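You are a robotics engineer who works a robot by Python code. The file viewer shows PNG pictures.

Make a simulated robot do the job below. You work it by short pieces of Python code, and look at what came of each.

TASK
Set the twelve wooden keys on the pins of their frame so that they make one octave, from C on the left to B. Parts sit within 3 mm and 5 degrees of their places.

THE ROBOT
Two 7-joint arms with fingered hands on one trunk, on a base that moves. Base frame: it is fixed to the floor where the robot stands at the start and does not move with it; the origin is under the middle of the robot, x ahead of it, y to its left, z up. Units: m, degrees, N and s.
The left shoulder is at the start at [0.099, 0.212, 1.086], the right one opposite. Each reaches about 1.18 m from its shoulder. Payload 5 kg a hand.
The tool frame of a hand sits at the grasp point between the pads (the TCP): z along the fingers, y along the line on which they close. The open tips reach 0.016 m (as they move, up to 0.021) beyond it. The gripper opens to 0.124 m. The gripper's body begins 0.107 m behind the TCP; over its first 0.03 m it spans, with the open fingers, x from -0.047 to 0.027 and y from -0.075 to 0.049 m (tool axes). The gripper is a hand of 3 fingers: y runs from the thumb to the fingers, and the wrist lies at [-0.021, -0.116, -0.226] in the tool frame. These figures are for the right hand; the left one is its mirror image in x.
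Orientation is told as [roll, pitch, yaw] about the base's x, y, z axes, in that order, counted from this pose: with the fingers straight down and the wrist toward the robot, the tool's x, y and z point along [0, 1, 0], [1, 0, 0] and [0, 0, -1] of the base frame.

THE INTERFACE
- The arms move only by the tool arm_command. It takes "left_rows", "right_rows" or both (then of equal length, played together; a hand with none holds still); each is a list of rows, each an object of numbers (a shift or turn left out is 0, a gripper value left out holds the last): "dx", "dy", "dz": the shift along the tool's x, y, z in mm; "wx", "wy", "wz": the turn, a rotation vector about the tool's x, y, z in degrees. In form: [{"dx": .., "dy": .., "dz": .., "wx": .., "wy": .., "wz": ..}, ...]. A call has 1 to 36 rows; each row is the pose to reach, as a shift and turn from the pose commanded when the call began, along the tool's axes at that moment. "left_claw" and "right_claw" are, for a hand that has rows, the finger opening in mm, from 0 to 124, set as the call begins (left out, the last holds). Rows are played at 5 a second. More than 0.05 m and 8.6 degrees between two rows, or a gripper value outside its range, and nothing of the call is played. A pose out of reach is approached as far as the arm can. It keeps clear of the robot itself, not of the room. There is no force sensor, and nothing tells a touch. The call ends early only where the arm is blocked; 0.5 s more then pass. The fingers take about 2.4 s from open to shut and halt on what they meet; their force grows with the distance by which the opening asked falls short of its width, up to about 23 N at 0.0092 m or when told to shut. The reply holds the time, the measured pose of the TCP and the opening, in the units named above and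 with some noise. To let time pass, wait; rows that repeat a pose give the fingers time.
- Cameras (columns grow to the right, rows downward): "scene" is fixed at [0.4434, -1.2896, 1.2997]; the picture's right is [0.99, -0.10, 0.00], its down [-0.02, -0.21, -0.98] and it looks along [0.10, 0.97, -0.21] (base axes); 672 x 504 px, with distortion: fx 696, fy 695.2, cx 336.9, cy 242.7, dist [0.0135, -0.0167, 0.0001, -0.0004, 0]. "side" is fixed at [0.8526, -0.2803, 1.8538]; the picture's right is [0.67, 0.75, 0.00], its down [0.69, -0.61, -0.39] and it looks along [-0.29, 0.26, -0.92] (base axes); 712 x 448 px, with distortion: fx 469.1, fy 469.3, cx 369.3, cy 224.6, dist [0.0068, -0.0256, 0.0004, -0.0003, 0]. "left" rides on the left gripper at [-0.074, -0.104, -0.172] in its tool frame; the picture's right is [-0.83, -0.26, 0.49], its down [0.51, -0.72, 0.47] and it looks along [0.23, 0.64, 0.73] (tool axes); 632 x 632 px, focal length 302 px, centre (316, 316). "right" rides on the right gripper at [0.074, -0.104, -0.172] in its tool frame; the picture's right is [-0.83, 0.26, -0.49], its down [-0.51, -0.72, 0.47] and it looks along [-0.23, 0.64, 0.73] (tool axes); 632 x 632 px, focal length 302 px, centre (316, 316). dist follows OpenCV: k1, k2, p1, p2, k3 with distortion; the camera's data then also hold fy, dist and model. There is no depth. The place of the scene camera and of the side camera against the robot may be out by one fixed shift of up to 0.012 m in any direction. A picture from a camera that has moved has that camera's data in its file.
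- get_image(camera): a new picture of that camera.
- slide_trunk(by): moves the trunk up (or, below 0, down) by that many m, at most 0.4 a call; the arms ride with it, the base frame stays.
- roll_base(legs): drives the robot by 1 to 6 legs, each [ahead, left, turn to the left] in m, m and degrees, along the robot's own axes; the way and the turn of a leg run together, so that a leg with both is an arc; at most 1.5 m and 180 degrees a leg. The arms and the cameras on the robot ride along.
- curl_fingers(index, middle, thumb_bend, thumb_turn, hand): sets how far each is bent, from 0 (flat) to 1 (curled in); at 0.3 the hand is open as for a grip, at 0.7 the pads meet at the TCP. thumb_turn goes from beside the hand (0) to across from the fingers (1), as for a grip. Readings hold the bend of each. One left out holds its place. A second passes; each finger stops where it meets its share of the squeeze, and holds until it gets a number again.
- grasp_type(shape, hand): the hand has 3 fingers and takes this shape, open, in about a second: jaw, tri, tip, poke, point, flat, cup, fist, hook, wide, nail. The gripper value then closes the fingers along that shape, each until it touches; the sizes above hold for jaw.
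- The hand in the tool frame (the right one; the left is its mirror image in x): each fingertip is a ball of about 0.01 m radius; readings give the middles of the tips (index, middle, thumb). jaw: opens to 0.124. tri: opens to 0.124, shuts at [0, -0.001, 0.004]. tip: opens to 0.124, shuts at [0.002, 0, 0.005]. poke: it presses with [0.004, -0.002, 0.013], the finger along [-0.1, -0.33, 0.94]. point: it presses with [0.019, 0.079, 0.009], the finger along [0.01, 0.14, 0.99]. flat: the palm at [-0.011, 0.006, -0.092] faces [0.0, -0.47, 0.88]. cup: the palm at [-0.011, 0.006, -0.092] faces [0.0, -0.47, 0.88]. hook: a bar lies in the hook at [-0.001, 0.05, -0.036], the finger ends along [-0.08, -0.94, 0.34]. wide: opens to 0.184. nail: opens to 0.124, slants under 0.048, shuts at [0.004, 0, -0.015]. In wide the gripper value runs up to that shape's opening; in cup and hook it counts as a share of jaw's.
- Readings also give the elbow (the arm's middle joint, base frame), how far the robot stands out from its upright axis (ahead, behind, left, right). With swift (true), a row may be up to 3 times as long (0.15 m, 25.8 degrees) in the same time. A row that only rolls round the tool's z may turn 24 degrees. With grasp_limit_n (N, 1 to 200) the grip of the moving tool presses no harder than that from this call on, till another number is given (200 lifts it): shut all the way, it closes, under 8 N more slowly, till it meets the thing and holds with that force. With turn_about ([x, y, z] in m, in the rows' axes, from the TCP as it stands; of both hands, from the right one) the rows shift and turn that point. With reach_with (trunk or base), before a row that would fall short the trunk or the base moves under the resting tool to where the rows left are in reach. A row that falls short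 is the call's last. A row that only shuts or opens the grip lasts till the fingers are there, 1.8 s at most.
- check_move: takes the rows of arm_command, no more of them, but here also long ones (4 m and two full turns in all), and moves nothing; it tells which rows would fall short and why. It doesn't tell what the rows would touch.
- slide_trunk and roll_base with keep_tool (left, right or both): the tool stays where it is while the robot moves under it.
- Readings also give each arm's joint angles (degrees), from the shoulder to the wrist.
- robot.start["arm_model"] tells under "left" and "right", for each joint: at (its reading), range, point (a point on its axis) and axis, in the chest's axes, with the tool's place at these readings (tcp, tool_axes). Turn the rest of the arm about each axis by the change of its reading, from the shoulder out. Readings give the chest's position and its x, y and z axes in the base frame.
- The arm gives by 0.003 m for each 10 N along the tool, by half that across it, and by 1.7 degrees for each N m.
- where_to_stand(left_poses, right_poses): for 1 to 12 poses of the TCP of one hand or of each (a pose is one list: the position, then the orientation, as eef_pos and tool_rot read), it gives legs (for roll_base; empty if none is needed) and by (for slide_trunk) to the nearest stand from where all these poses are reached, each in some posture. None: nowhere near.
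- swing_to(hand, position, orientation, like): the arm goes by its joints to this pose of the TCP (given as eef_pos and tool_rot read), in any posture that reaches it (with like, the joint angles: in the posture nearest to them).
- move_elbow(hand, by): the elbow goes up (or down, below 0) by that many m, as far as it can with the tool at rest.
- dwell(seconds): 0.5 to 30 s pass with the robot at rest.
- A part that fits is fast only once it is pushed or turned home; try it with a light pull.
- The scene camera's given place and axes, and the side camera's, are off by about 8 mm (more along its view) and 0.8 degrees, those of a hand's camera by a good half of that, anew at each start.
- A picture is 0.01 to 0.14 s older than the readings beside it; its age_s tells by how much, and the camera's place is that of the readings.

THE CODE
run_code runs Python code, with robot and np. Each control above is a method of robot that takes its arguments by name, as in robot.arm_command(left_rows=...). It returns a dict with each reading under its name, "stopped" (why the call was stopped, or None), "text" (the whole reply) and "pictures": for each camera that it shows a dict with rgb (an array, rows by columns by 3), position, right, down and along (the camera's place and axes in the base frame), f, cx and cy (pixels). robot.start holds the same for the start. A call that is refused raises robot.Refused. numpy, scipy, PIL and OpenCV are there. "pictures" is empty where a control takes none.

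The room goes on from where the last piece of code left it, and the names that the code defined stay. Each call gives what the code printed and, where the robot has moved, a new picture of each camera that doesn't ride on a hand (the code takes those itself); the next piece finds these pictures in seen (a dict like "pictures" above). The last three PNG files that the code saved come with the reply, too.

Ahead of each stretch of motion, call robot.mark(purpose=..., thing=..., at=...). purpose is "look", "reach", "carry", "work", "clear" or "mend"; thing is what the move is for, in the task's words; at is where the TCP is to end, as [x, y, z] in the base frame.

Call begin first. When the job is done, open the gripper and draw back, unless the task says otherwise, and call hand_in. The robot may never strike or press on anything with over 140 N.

Request:
begin()

```text
The code runs in /workdir/runs/start0.
time_s: 0.0
left_eef_pos: [0.6719, 0.119, 1.181]
left_tool_rot: [0.0, 0.0, -0.1]
left_gripper_width: 0.1233
left_shape: jaw
left_bend: [0.3, 0.3, 0.3, 0.97]
left_fingertips: [[-0.0086, 0.0709, 0.0043], [0.0157, 0.0707, 0.005], [0.0001, -0.0726, 0.0019]]
left_joint angles: [129.9, 37.8, -50.4, 113.6, 71.5, -115.2, 62.6]
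left_elbow: [0.4928, 0.4823, 1.1355]
right_eef_pos: [0.6353, -0.4717, 1.1449]
right_tool_rot: [0.0, -0.1, 0.1]
right_gripper_width: 0.1236
right_shape: jaw
right_bend: [0.3, 0.3, 0.3, 0.97]
right_fingertips: [[0.0094, 0.0715, 0.0036], [-0.0171, 0.0718, 0.0054], [-0.0003, -0.0713, 0.0011]]
right_joint angles: [39.1, 109.3, 19.6, 111.1, 99.8, -69.8, 28.2]
right_elbow: [0.1243, -0.6587, 1.257]
trunk travel left (down, up): [-0.275, 0.288]
robot x, y, heading: [0.0002, 0.0012, 0.1]
stands out: [0.769, 0.297, 0.575, 0.75]
chest position: [0.0827, -0.0, 1.098]
chest axes: [[0.8074, 0.0, -0.59], [0.0, 1.0, 0.0], [0.59, 0.0, 0.8074]]
at 0 s; pictures: scene, side
```

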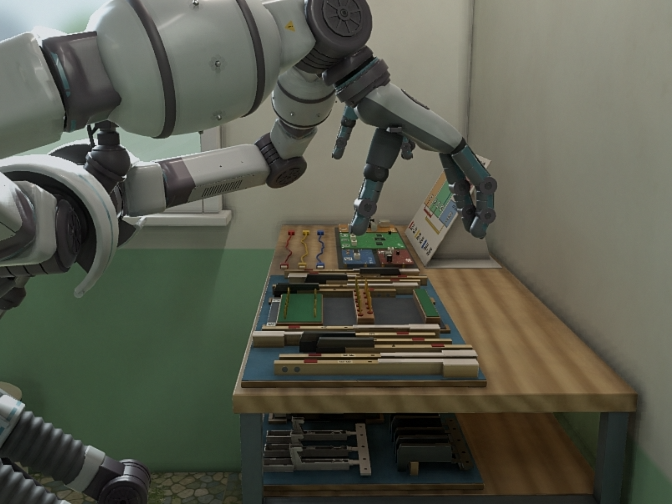

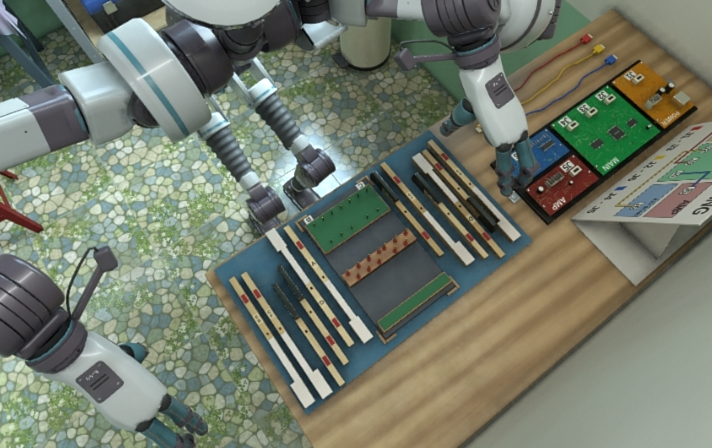

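```python
from PIL import Image
import cv2, json
print(robot.start.keys())
for k,v in robot.start.items():
    if k not in('pictures','text'): print(k, v)
P={}
for c in ['scene','side','left','right']:
    r=robot.get_image(camera=c)
    p=r['pictures'][c]; P[c]=p
    print(c,{k:v for k,v in p.items() if k!='rgb'})
    Image.fromarray(p['rgb']).save(f'{c}0.png')
im=Image.fromarray(P['side']['rgb']).crop((190,110,550,430)).resize((1440,1280),Image.LANCZOS); im.save('a.png')
Image.fromarray(P['left']['rgb']).resize((1264,1264),Image.LANCZOS).save('b.png')
Image.fromarray(P['right']['rgb']).resize((1264,1264),Image.LANCZOS).save('c.png')
```

```text
dict_keys(['stopped', 'text', 'time_s', 'left_eef_pos', 'left_tool_rot', 'left_gripper_width', 'left_shape', 'left_bend', 'left_fingertips', 'left_joint angles', 'left_elbow', 'right_eef_pos', 'right_tool_rot', 'right_gripper_width', 'right_shape', 'right_bend', 'right_fingertips', 'right_joint angles', 'right_elbow', 'trunk travel left (down, up)', 'robot x, y, heading', 'stands out', 'chest position', 'chest axes', 'pictures', 'arm_model'])
stopped None
time_s 0.0
left_eef_pos [0.6719, 0.119, 1.181]
left_tool_rot [0.0, 0.0, -0.1]
left_gripper_width 0.1233
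left_shape jaw
left_bend [0.3, 0.3, 0.3, 0.97]
left_fingertips [[-0.0086, 0.0709, 0.0043], [0.0157, 0.0707, 0.005], [0.0001, -0.0726, 0.0019]]
left_joint angles [129.9, 37.8, -50.4, 113.6, 71.5, -115.2, 62.6]
left_elbow [0.4928, 0.4823, 1.1355]
right_eef_pos [0.6353, -0.4717, 1.1449]
right_tool_rot [0.0, -0.1, 0.1]
right_gripper_width 0.1236
right_shape jaw
right_bend [0.3, 0.3, 0.3, 0.97]
right_fingertips [[0.0094, 0.0715, 0.0036], [-0.0171, 0.0718, 0.0054], [-0.0003, -0.0713, 0.0011]]
right_joint angles [39.1, 109.3, 19.6, 111.1, 99.8, -69.8, 28.2]
right_elbow [0.1243, -0.6587, 1.257]
trunk travel left (down, up) [-0.275, 0.288]
robot x, y, heading [0.0002, 0.0012, 0.1]
stands out [0.769, 0.297, 0.575, 0.75]
chest position [0.0827, -0.0, 1.098]
chest axes [[0.8074, 0.0, -0.59], [0.0, 1.0, 0.0], [0.59, 0.0, 0.8074]]
arm_model {'left': {'at': [129.91, 37.77, -50.38, 113.63, 71.51, -115.17, 62.57], 'range': [[-66.0, 170.0], [-23.0, 147.0], [-147.0, 147.0], [2.0, 144.0], [-164.0, 164.0], [-115.0, 115.0], [-172.0, 172.0]], 'point': [[0.02, 0.1279, 0.0], [0.02, 0.2117, 0.0], [0.107, 0.2996, 0.0728], [0.3084, 0.4829, 0.2711], [0.2872, 0.3808, 0.3729], [0.2012, 0.1395, 0.5298], [0.2538, 0.1395, 0.5138]], 'axis': [[0.0, -1.0, 0.0], [-0.6416, 0.0, 0.767], [-0.6063, -0.6125, -0.5072], [0.7938, -0.5041, -0.3402], [0.2863, 0.8033, -0.5222], [-0.2571, -0.4606, -0.8495], [-0.9571, 0.0, 0.2897]], 'slides': [False, False, False, False, False, False, False], 'tcp': [0.4278, 0.1182, 0.416], 'tool_axes': [[0.0, 1.0, 0.0], [0.8074, 0.0, 0.5901], [0.5901, 0.0, -0.8074]]}, 'right': {'at': [39.15, 109.29, 19.61, 111.14, 99.82, -69.8, 28.24], 'range': [[-66.0, 170.0], [-23.0, 147.0], [-147.0, 147.0], [2.0, 144.0], [-164.0, 164.0], [-115.0, 115.0], [-172.0, 172.0]], 'point': [[0.02, -0.128, 0.0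], [0.02, -0.2117, 0.0], [-0.0099, -0.3472, 0.0368], [-0.0607, -0.6593, 0.1527], [0.0197, -0.6268, 0.2699], [0.1909, -0.4935, 0.4775], [0.2435, -0.4935, 0.4616]], 'axis': [[0.0, -1.0, 0.0], [-0.7755, 0.0, -0.6313], [-0.2086, -0.9439, 0.2562], [-0.8216, 0.3112, 0.4776], [0.57, 0.4439, 0.6914], [0.1371, -0.8811, 0.4526], [0.9571, 0.0001, -0.2896]], 'slides': [False, False, False, False, False, False, False], 'tcp': [0.4174, -0.4721, 0.3638], 'tool_axes': [[0.0, 1.0, 0.0002], [0.8073, -0.0001, 0.5901], [0.5901, 0.0002, -0.8073]]}}
scene {'position': array([ 0.4434, -1.2896,  1.2997]), 'right': array([ 0.9945, -0.1049,  0.    ]), 'down': array([-0.0222, -0.2107, -0.9773]), 'along': array([ 0.1025,  0.9719, -0.2118]), 'f': 696.0, 'cx': 336.9, 'cy': 242.7, 'fy': 695.2, 'dist': array([ 0.0135, -0.0167,  0.0001, -0.0004,  0.    ]), 'model': 'radial', 'age_s': 0.124}
side {'position': array([ 0.8526, -0.2803,  1.8538]), 'right': array([0.6655, 0.7464, 0.    ]), 'down': array([ 0.6884, -0.6138, -0.3865]), 'along': array([-0.2884,  0.2572, -0.9223]), 'f': 469.1, 'cx': 369.3, 'cy': 224.6, 'fy': 469.3, 'dist': array([ 0.0068, -0.0256,  0.0004, -0.0003,  0.    ]), 'model': 'radial', 'age_s': 0.098}
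left {'position': array([0.5688, 0.0435, 1.3535]), 'right': array([-0.262 , -0.8304, -0.4918]), 'down': array([-0.7215,  0.507 , -0.4718]), 'along': array([ 0.6411,  0.2311, -0.7318]), 'f': 302.0, 'cx': 316.0, 'cy': 316.0, 'age_s': 0.118}
right {'position': array([ 0.5296, -0.3976,  1.3189]), 'right': array([ 0.2613, -0.8305,  0.492 ]), 'down': array([-0.7214, -0.5067, -0.4721]), 'along': array([ 0.6413, -0.2315, -0.7315]), 'f': 302.0, 'cx': 316.0, 'cy': 316.0, 'age_s': 0.115}
at 0 s; pictures: a.png, b.png, c.png
```

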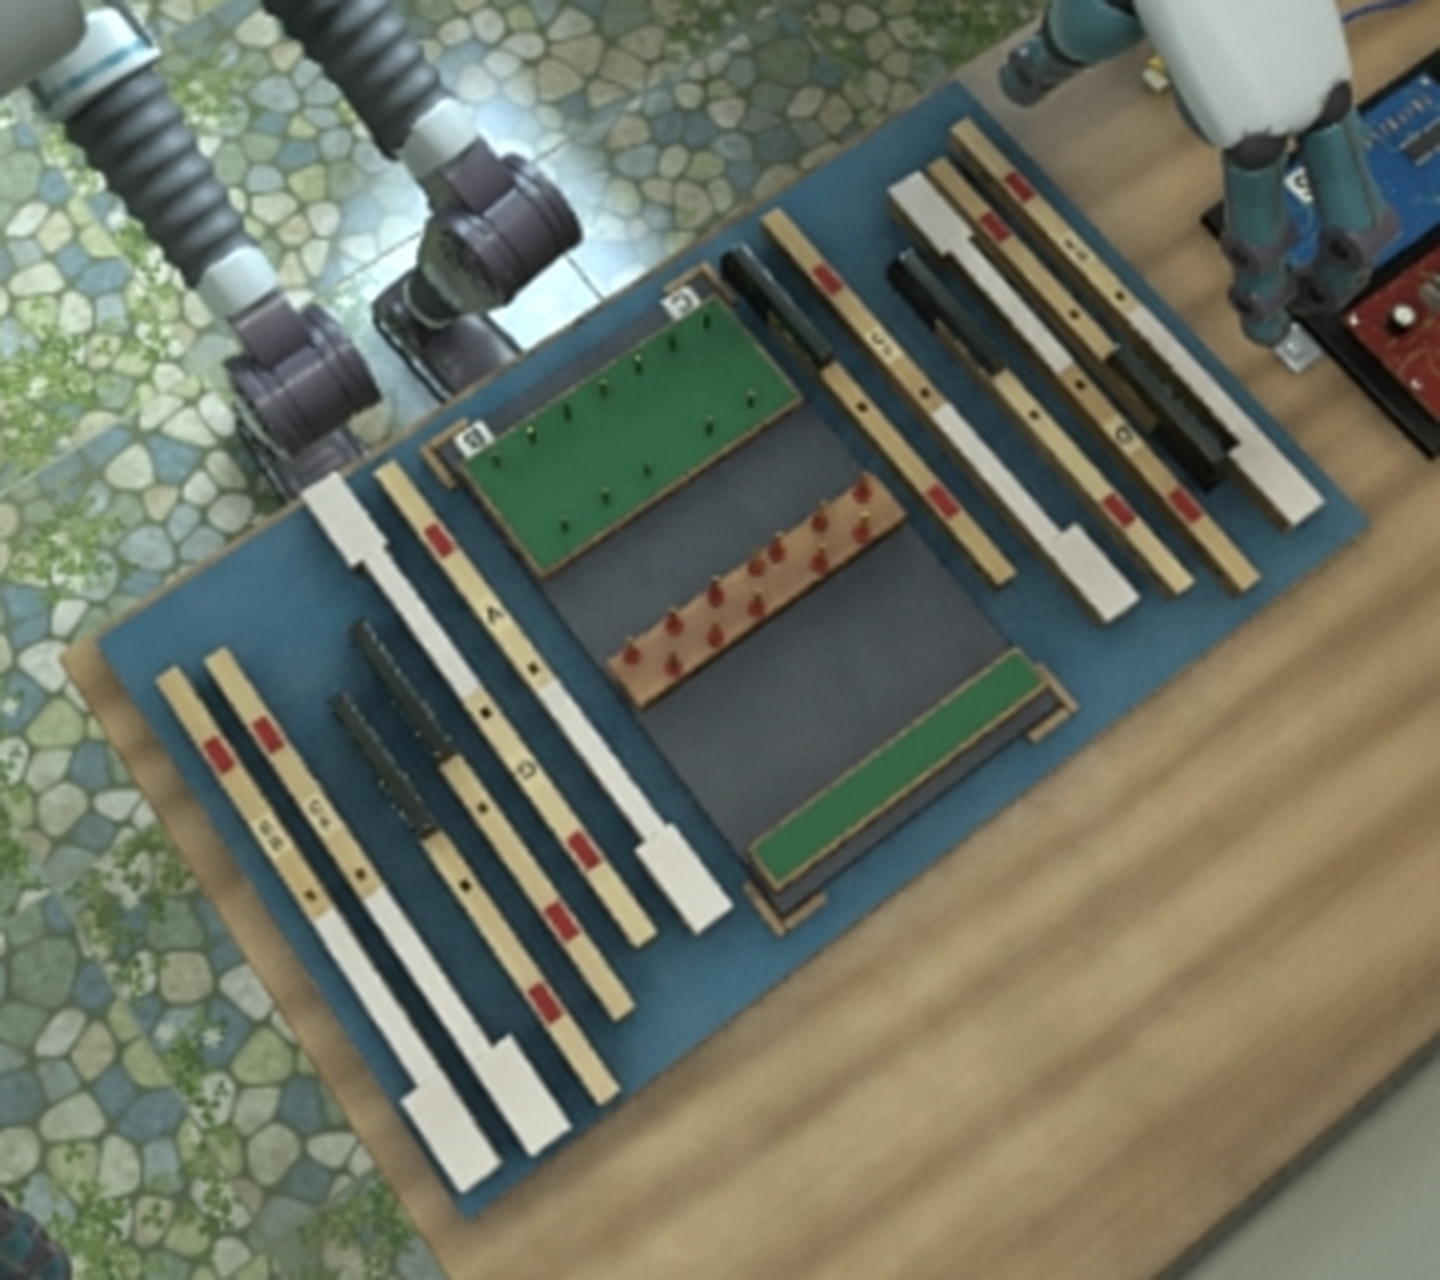

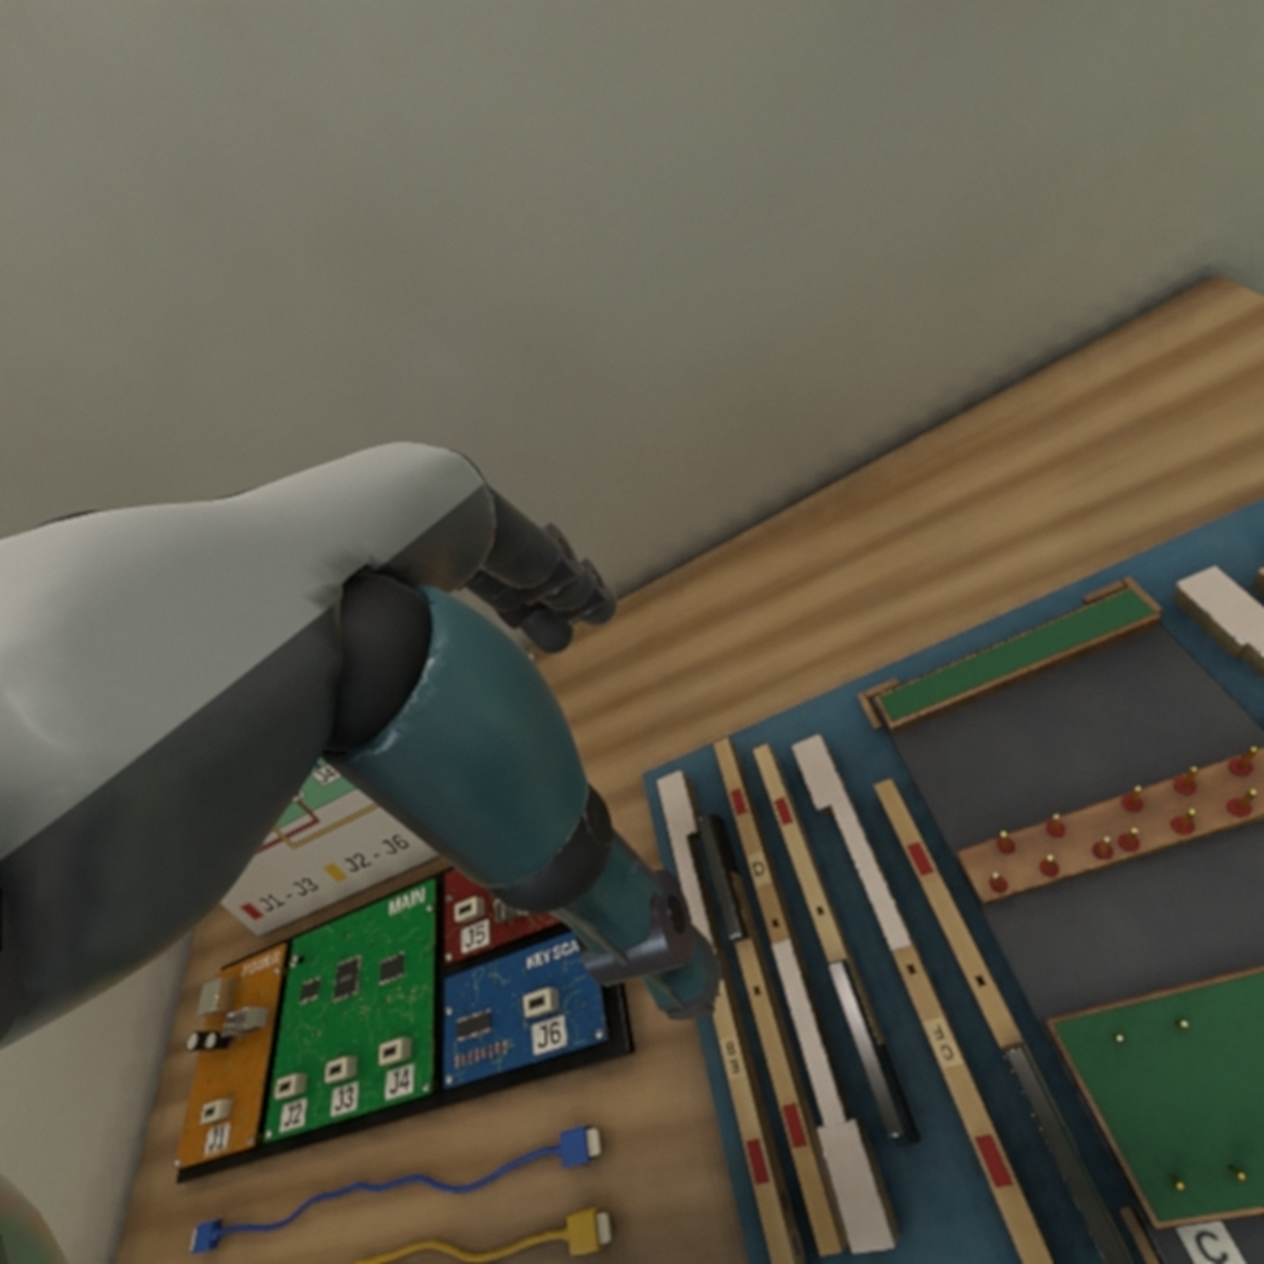

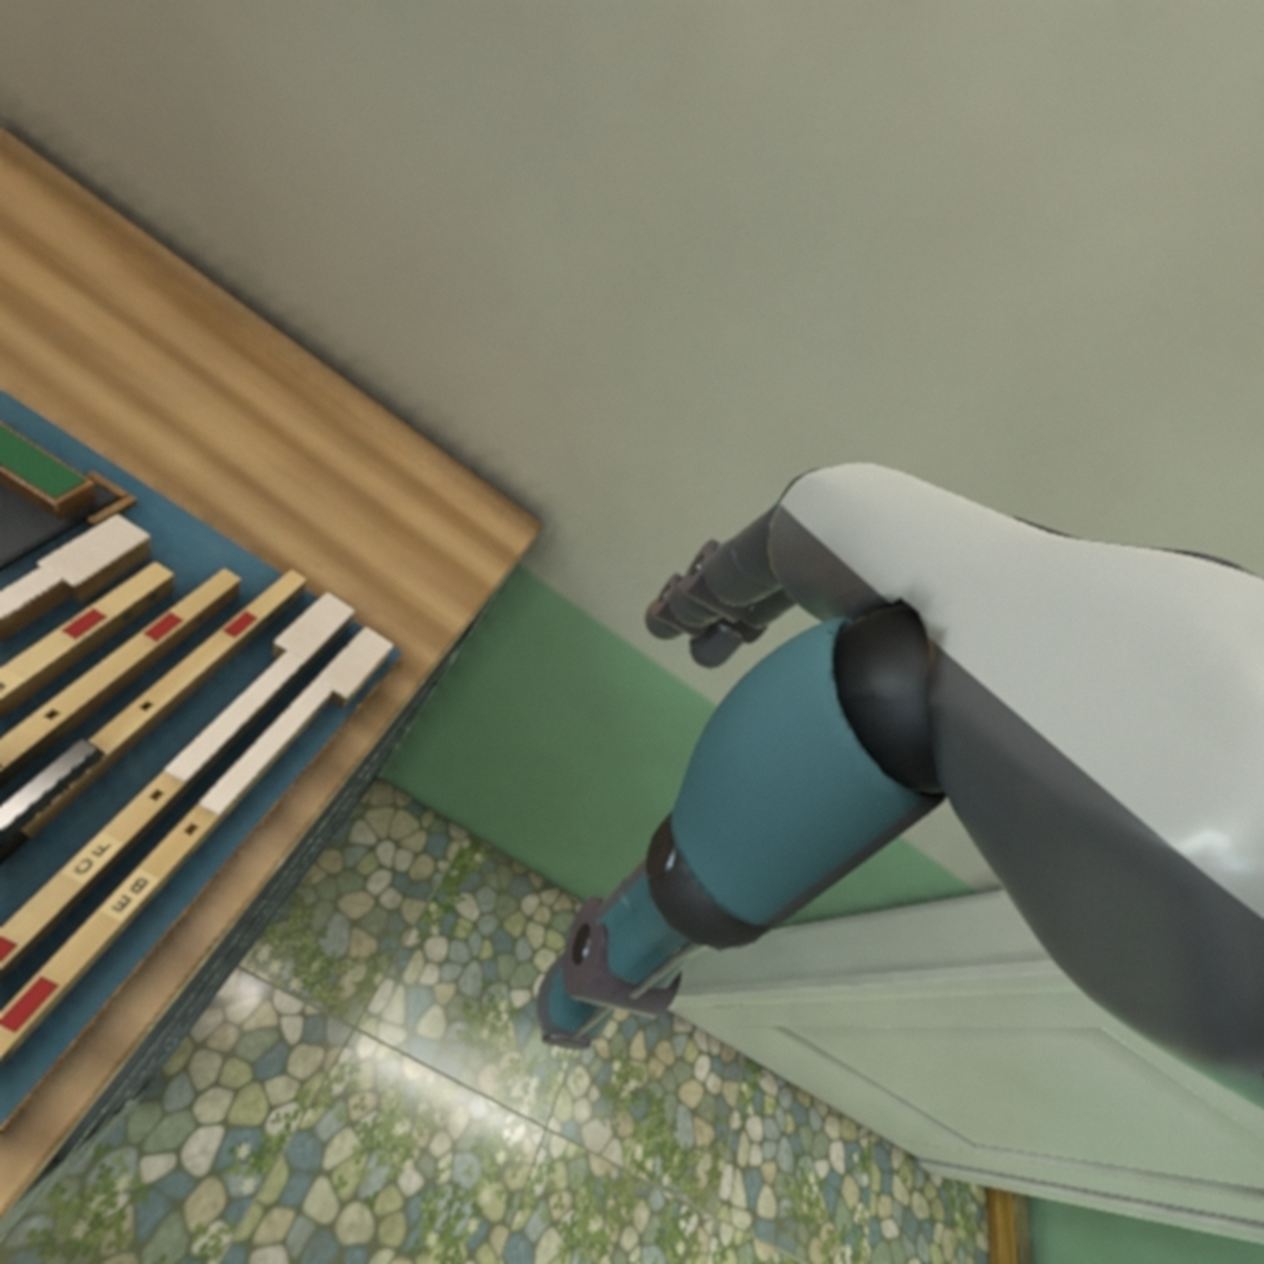

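```python
def grab(c,n=6):
    acc=None; ps=[]
    for i in range(n):
        p=robot.get_image(camera=c)['pictures'][c]
        ps.append(p)
        acc=p['rgb'].astype(float) if acc is None else acc+p['rgb']
    q=dict(p); q['rgb']=(acc/n).round().astype(np.uint8)
    for k in['position','right','down','along']: q[k]=np.mean([x[k] for x in ps],0)
    return q
for c in ['scene','side','left','right']:
    P[c]=grab(c,8)
def crop(p,box,s,name,grid=0):
    im=Image.fromarray(p['rgb'] if isinstance(p,dict) else p).crop(box)
    im=im.resize((int(im.width*s),int(im.height*s)),Image.BICUBIC)
    if grid:
        from PIL import ImageDraw
        d=ImageDraw.Draw(im)
        for x in range((box[0]//grid+1)*grid,box[2],grid):
            X=(x+.5-box[0])*s; d.line([(X,0),(X,8)],fill=(255,255,0)); d.text((X+2,8),str(x),fill=(255,255,0))
        for y in range((box[1]//grid+1)*grid,box[3],grid):
            Y=(y+.5-box[1])*s; d.line([(0,Y),(8,Y)],fill=(255,255,0)); d.text((10,Y-4),str(y),fill=(255,255,0))
    im.save(name)
crop(P['scene'],(230,250,500,420),6,'a.png',10)
crop(P['left'],(300,260,632,632),4,'b.png',20)
crop(P['right'],(0,180,300,600),4,'c.png',20)
```

```text
at 0 s; pictures: a.png, b.png, c.png
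```

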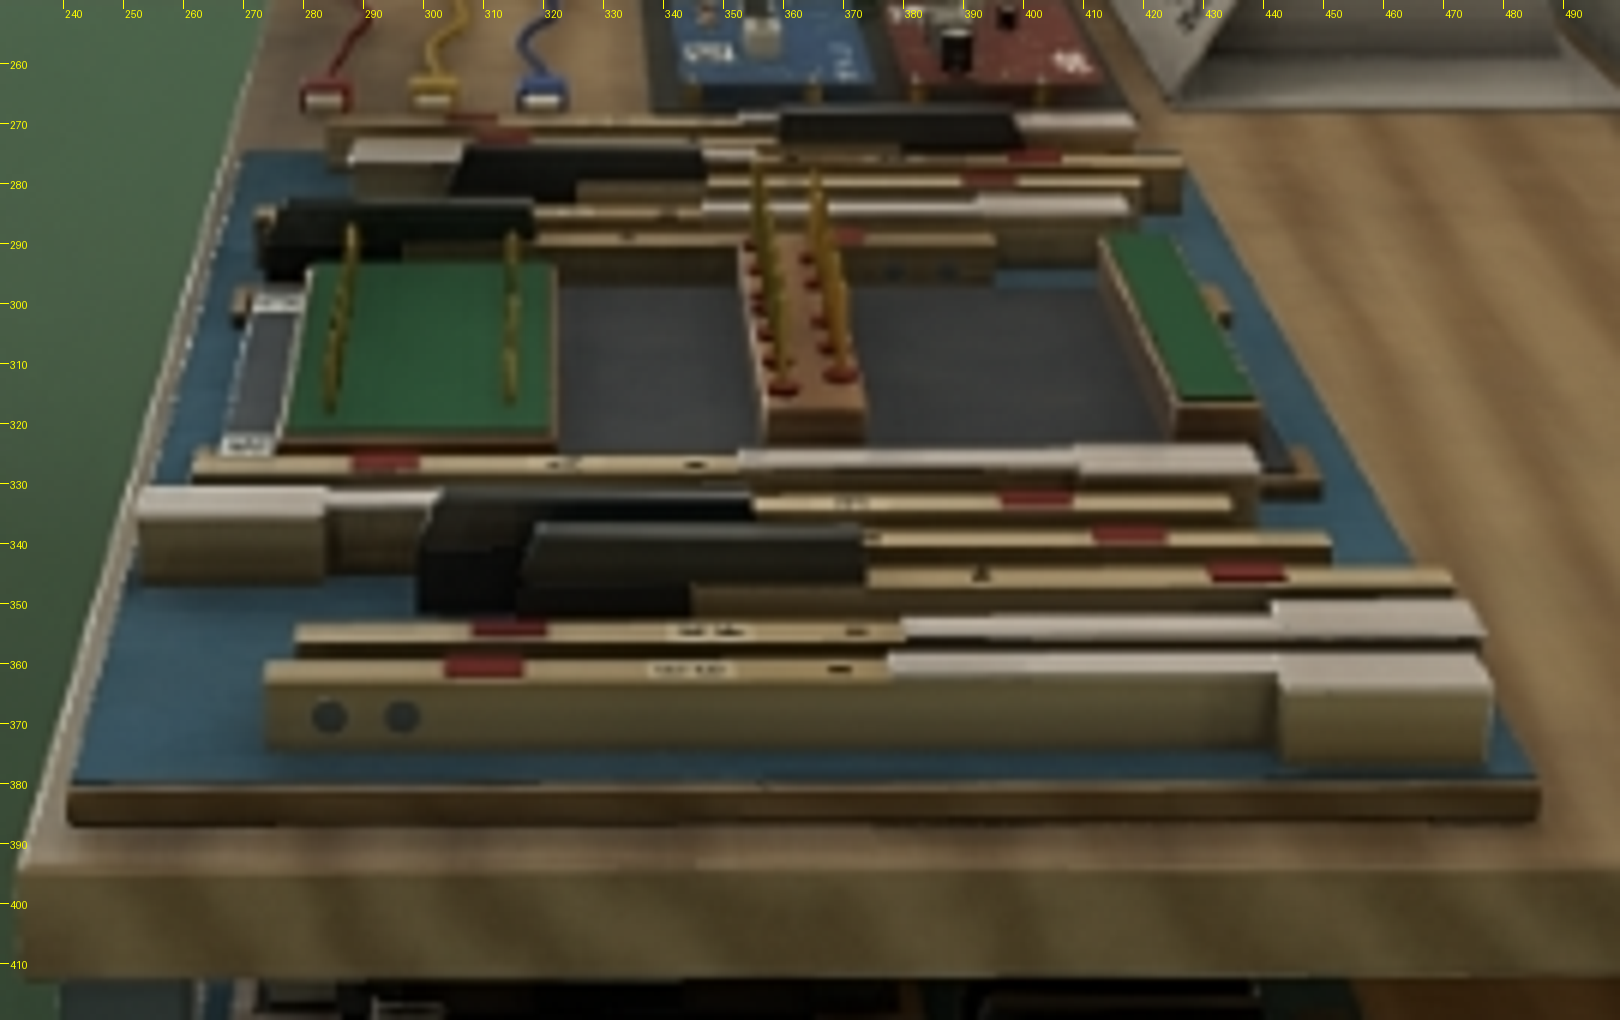

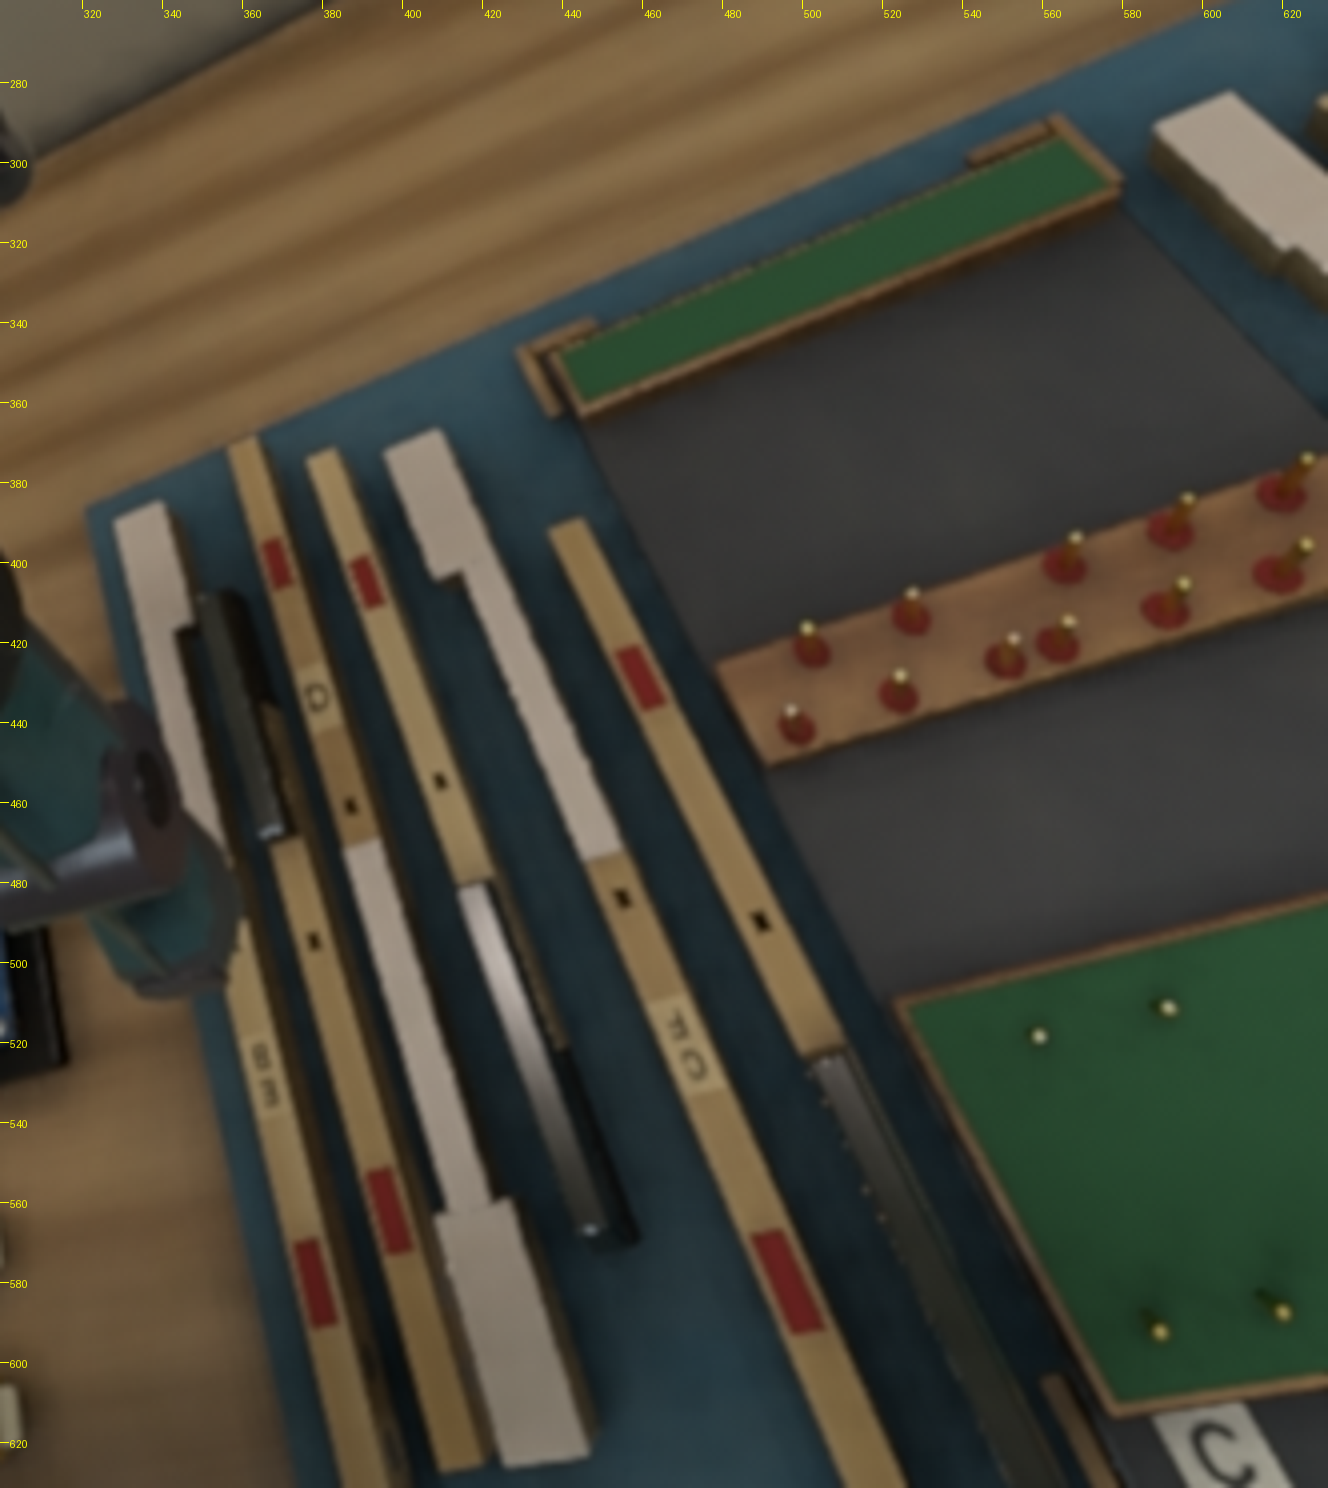

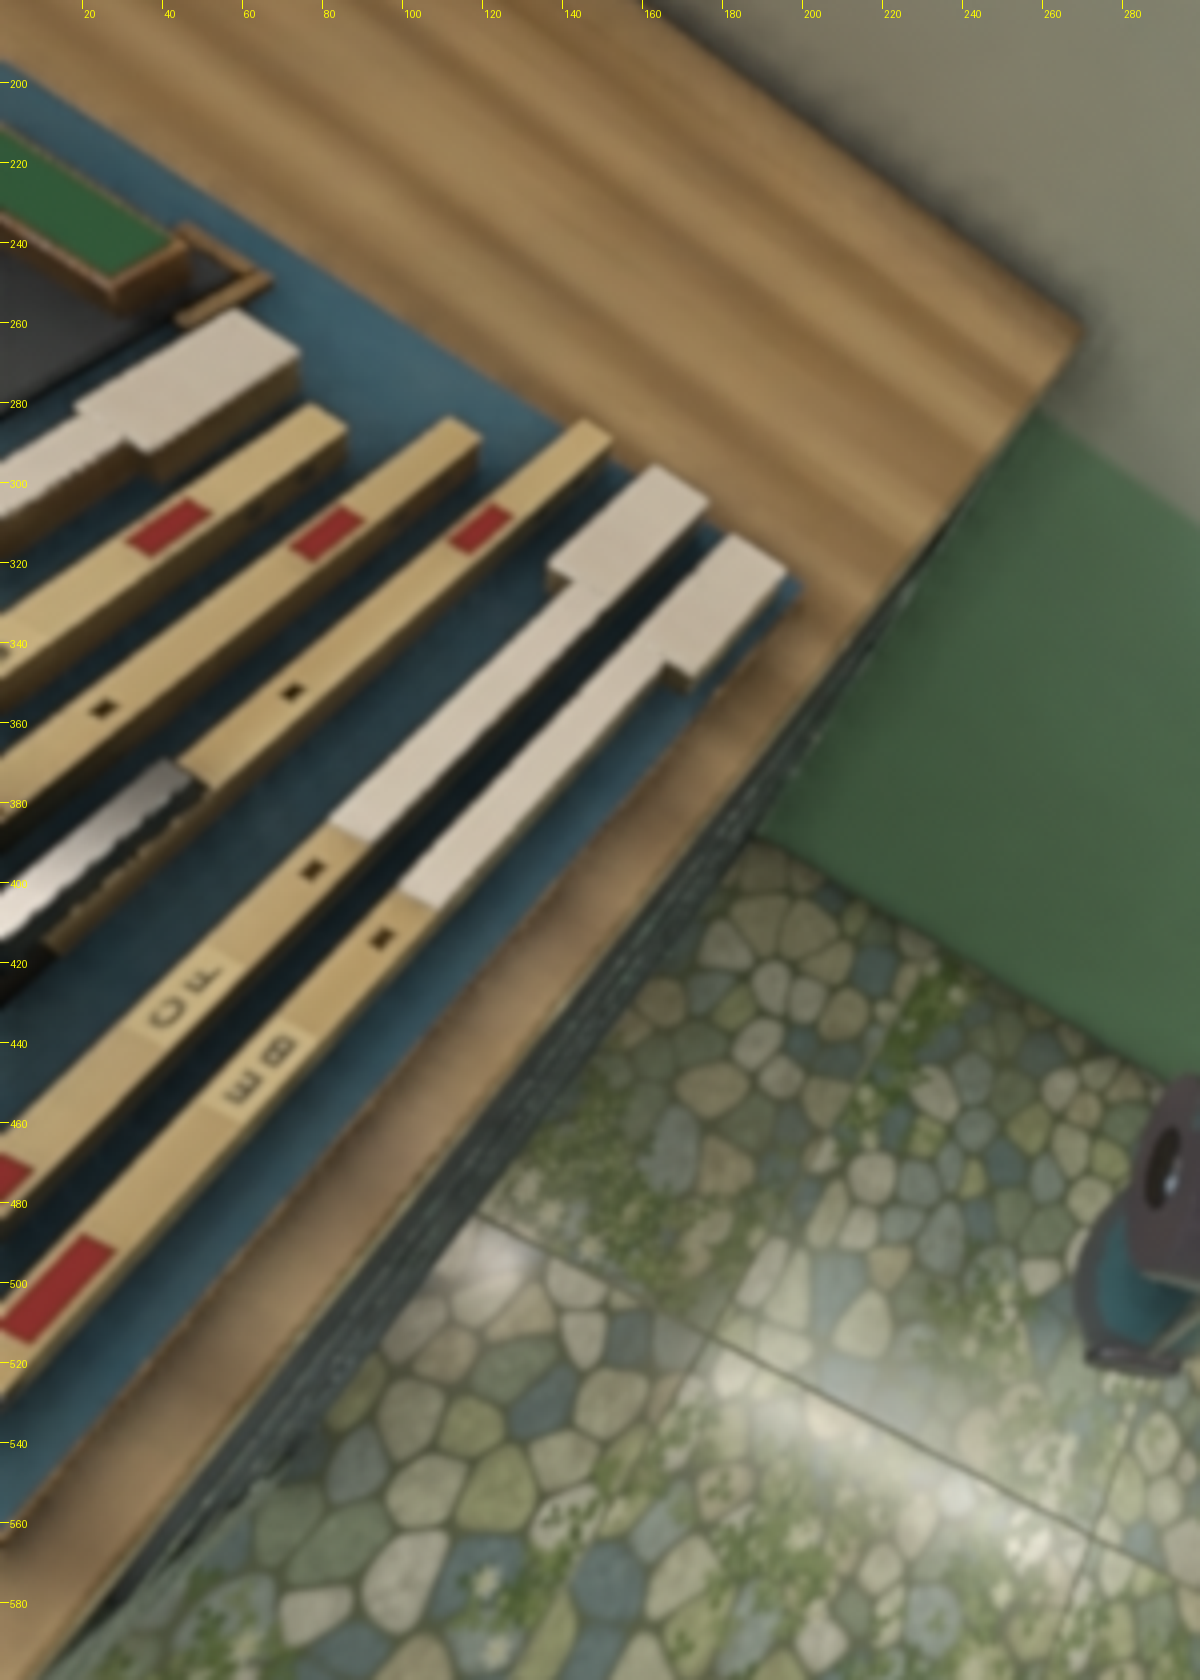

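```python
from scipy.spatial.transform import Rotation as Rot
from scipy.optimize import least_squares
def camR(p): 
    R=np.array([p['right'],p['down'],p['along']]); U,_,V=np.linalg.svd(R); return U@V
def proj(p,X):
    X=np.atleast_2d(X); c=(X-p['position'])@camR(p).T
    x=c[:,0]/c[:,2]; y=c[:,1]/c[:,2]
    if 'dist' in p:
        k1,k2,p1,p2,k3=p['dist']; r=x*x+y*y; s=1+k1*r+k2*r*r+k3*r**3
        x,y=x*s+2*p1*x*y+p2*(r+2*x*x), y*s+p1*(r+2*y*y)+2*p2*x*y
    return np.stack([p['f']*x+p['cx'],p.get('fy',p['f'])*y+p['cy']],1)
def ray(p,uv):
    K=np.array([[p['f'],0,p['cx']],[0,p.get('fy',p['f']),p['cy']],[0,0,1.]])
    n=cv2.undistortPoints(np.array(uv,float).reshape(-1,1,2),K,np.array(p.get('dist',np.zeros(5)))).reshape(-1,2)
    d=np.c_[n,np.ones(len(n))]@camR(p); return d/np.linalg.norm(d,axis=1,keepdims=True)
def onz(p,uv,z):
    d=ray(p,uv); return p['position']+d*((z-p['position'][2])/d[:,2:3])
def tri(obs):
    A=np.zeros((3,3));b=np.zeros(3)
    for p,uv in obs:
        d=ray(p,uv)[0]; M=np.eye(3)-np.outer(d,d); A+=M; b+=M@p['position']
    X=np.linalg.solve(A,b); return X,[np.round(proj(p,X)[0]-uv,1) for p,uv in obs]
np.set_printoptions(precision=4,suppress=True,linewidth=160)
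def S(x,y): return (190+x/4-.5,110+y/4-.5)
def L(x,y): return (300+x/4-.5,260+y/4-.5)
def Rr(x,y): return (x/4-.5,180+y/4-.5)
def Sc(x,y): return (230+x/6-.5,250+y/6-.5)
print(tri([(P['side'],S(310,894)),(P['right'],Rr(381,939)),(P['scene'],Sc(839,669))]))
print(tri([(P['side'],S(360,874)),(P['right'],Rr(313,870)),(P['scene'],Sc(856,632))]))
print(tri([(P['side'],S(862,407)),(P['left'],L(761,921)),(P['scene'],Sc(627,237))]))
print(tri([(P['side'],S(862,492)),(P['left'],L(797,727)),(P['scene'],Sc(750,246))]))
print(tri([(P['side'],S(467,1218)),(P['right'],Rr(803,585)),(P['scene'],Sc(1540,778))]))
print(tri([(P['side'],S(1368,523)),(P['left'],L(86,512)),(P['scene'],Sc(1181,152))]))
crop(P['side'],(200,210,390,420),7,'a.png',10)
crop(P['side'],(290,160,470,350),7,'b.png',10)
crop(P['side'],(360,125,540,280),8,'c.png',10)
```

```text
(array([ 0.5967, -0.3259,  0.9087]), [array([-0.5,  0.8]), array([-4.3,  2.5]), array([ 2.1, -0.3])])
(array([ 0.6052, -0.3011,  0.9085]), [array([-0.4,  0.7]), array([-4.5,  2.6]), array([ 2.3, -0.3])])
(array([0.587 , 0.061 , 0.9105]), [array([-0.3,  0.8]), array([2.7, 8.1]), array([ 3.5, -0.6])])
(array([0.6252, 0.0239, 0.9177]), [array([-0.4,  0.7]), array([3.1, 8.3]), array([ 4.2, -1. ])])
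(array([ 0.7635, -0.3632,  0.8894]), [array([-0.6,  1. ]), array([-2.6,  1.2]), array([ 1.7, -0.9])])
(array([0.8157, 0.2276, 0.8911]), [array([-0.6,  0.3]), array([0.5, 3.2]), array([ 2.4, -1.1])])
at 0 s; pictures: a.png, b.png, c.png
```

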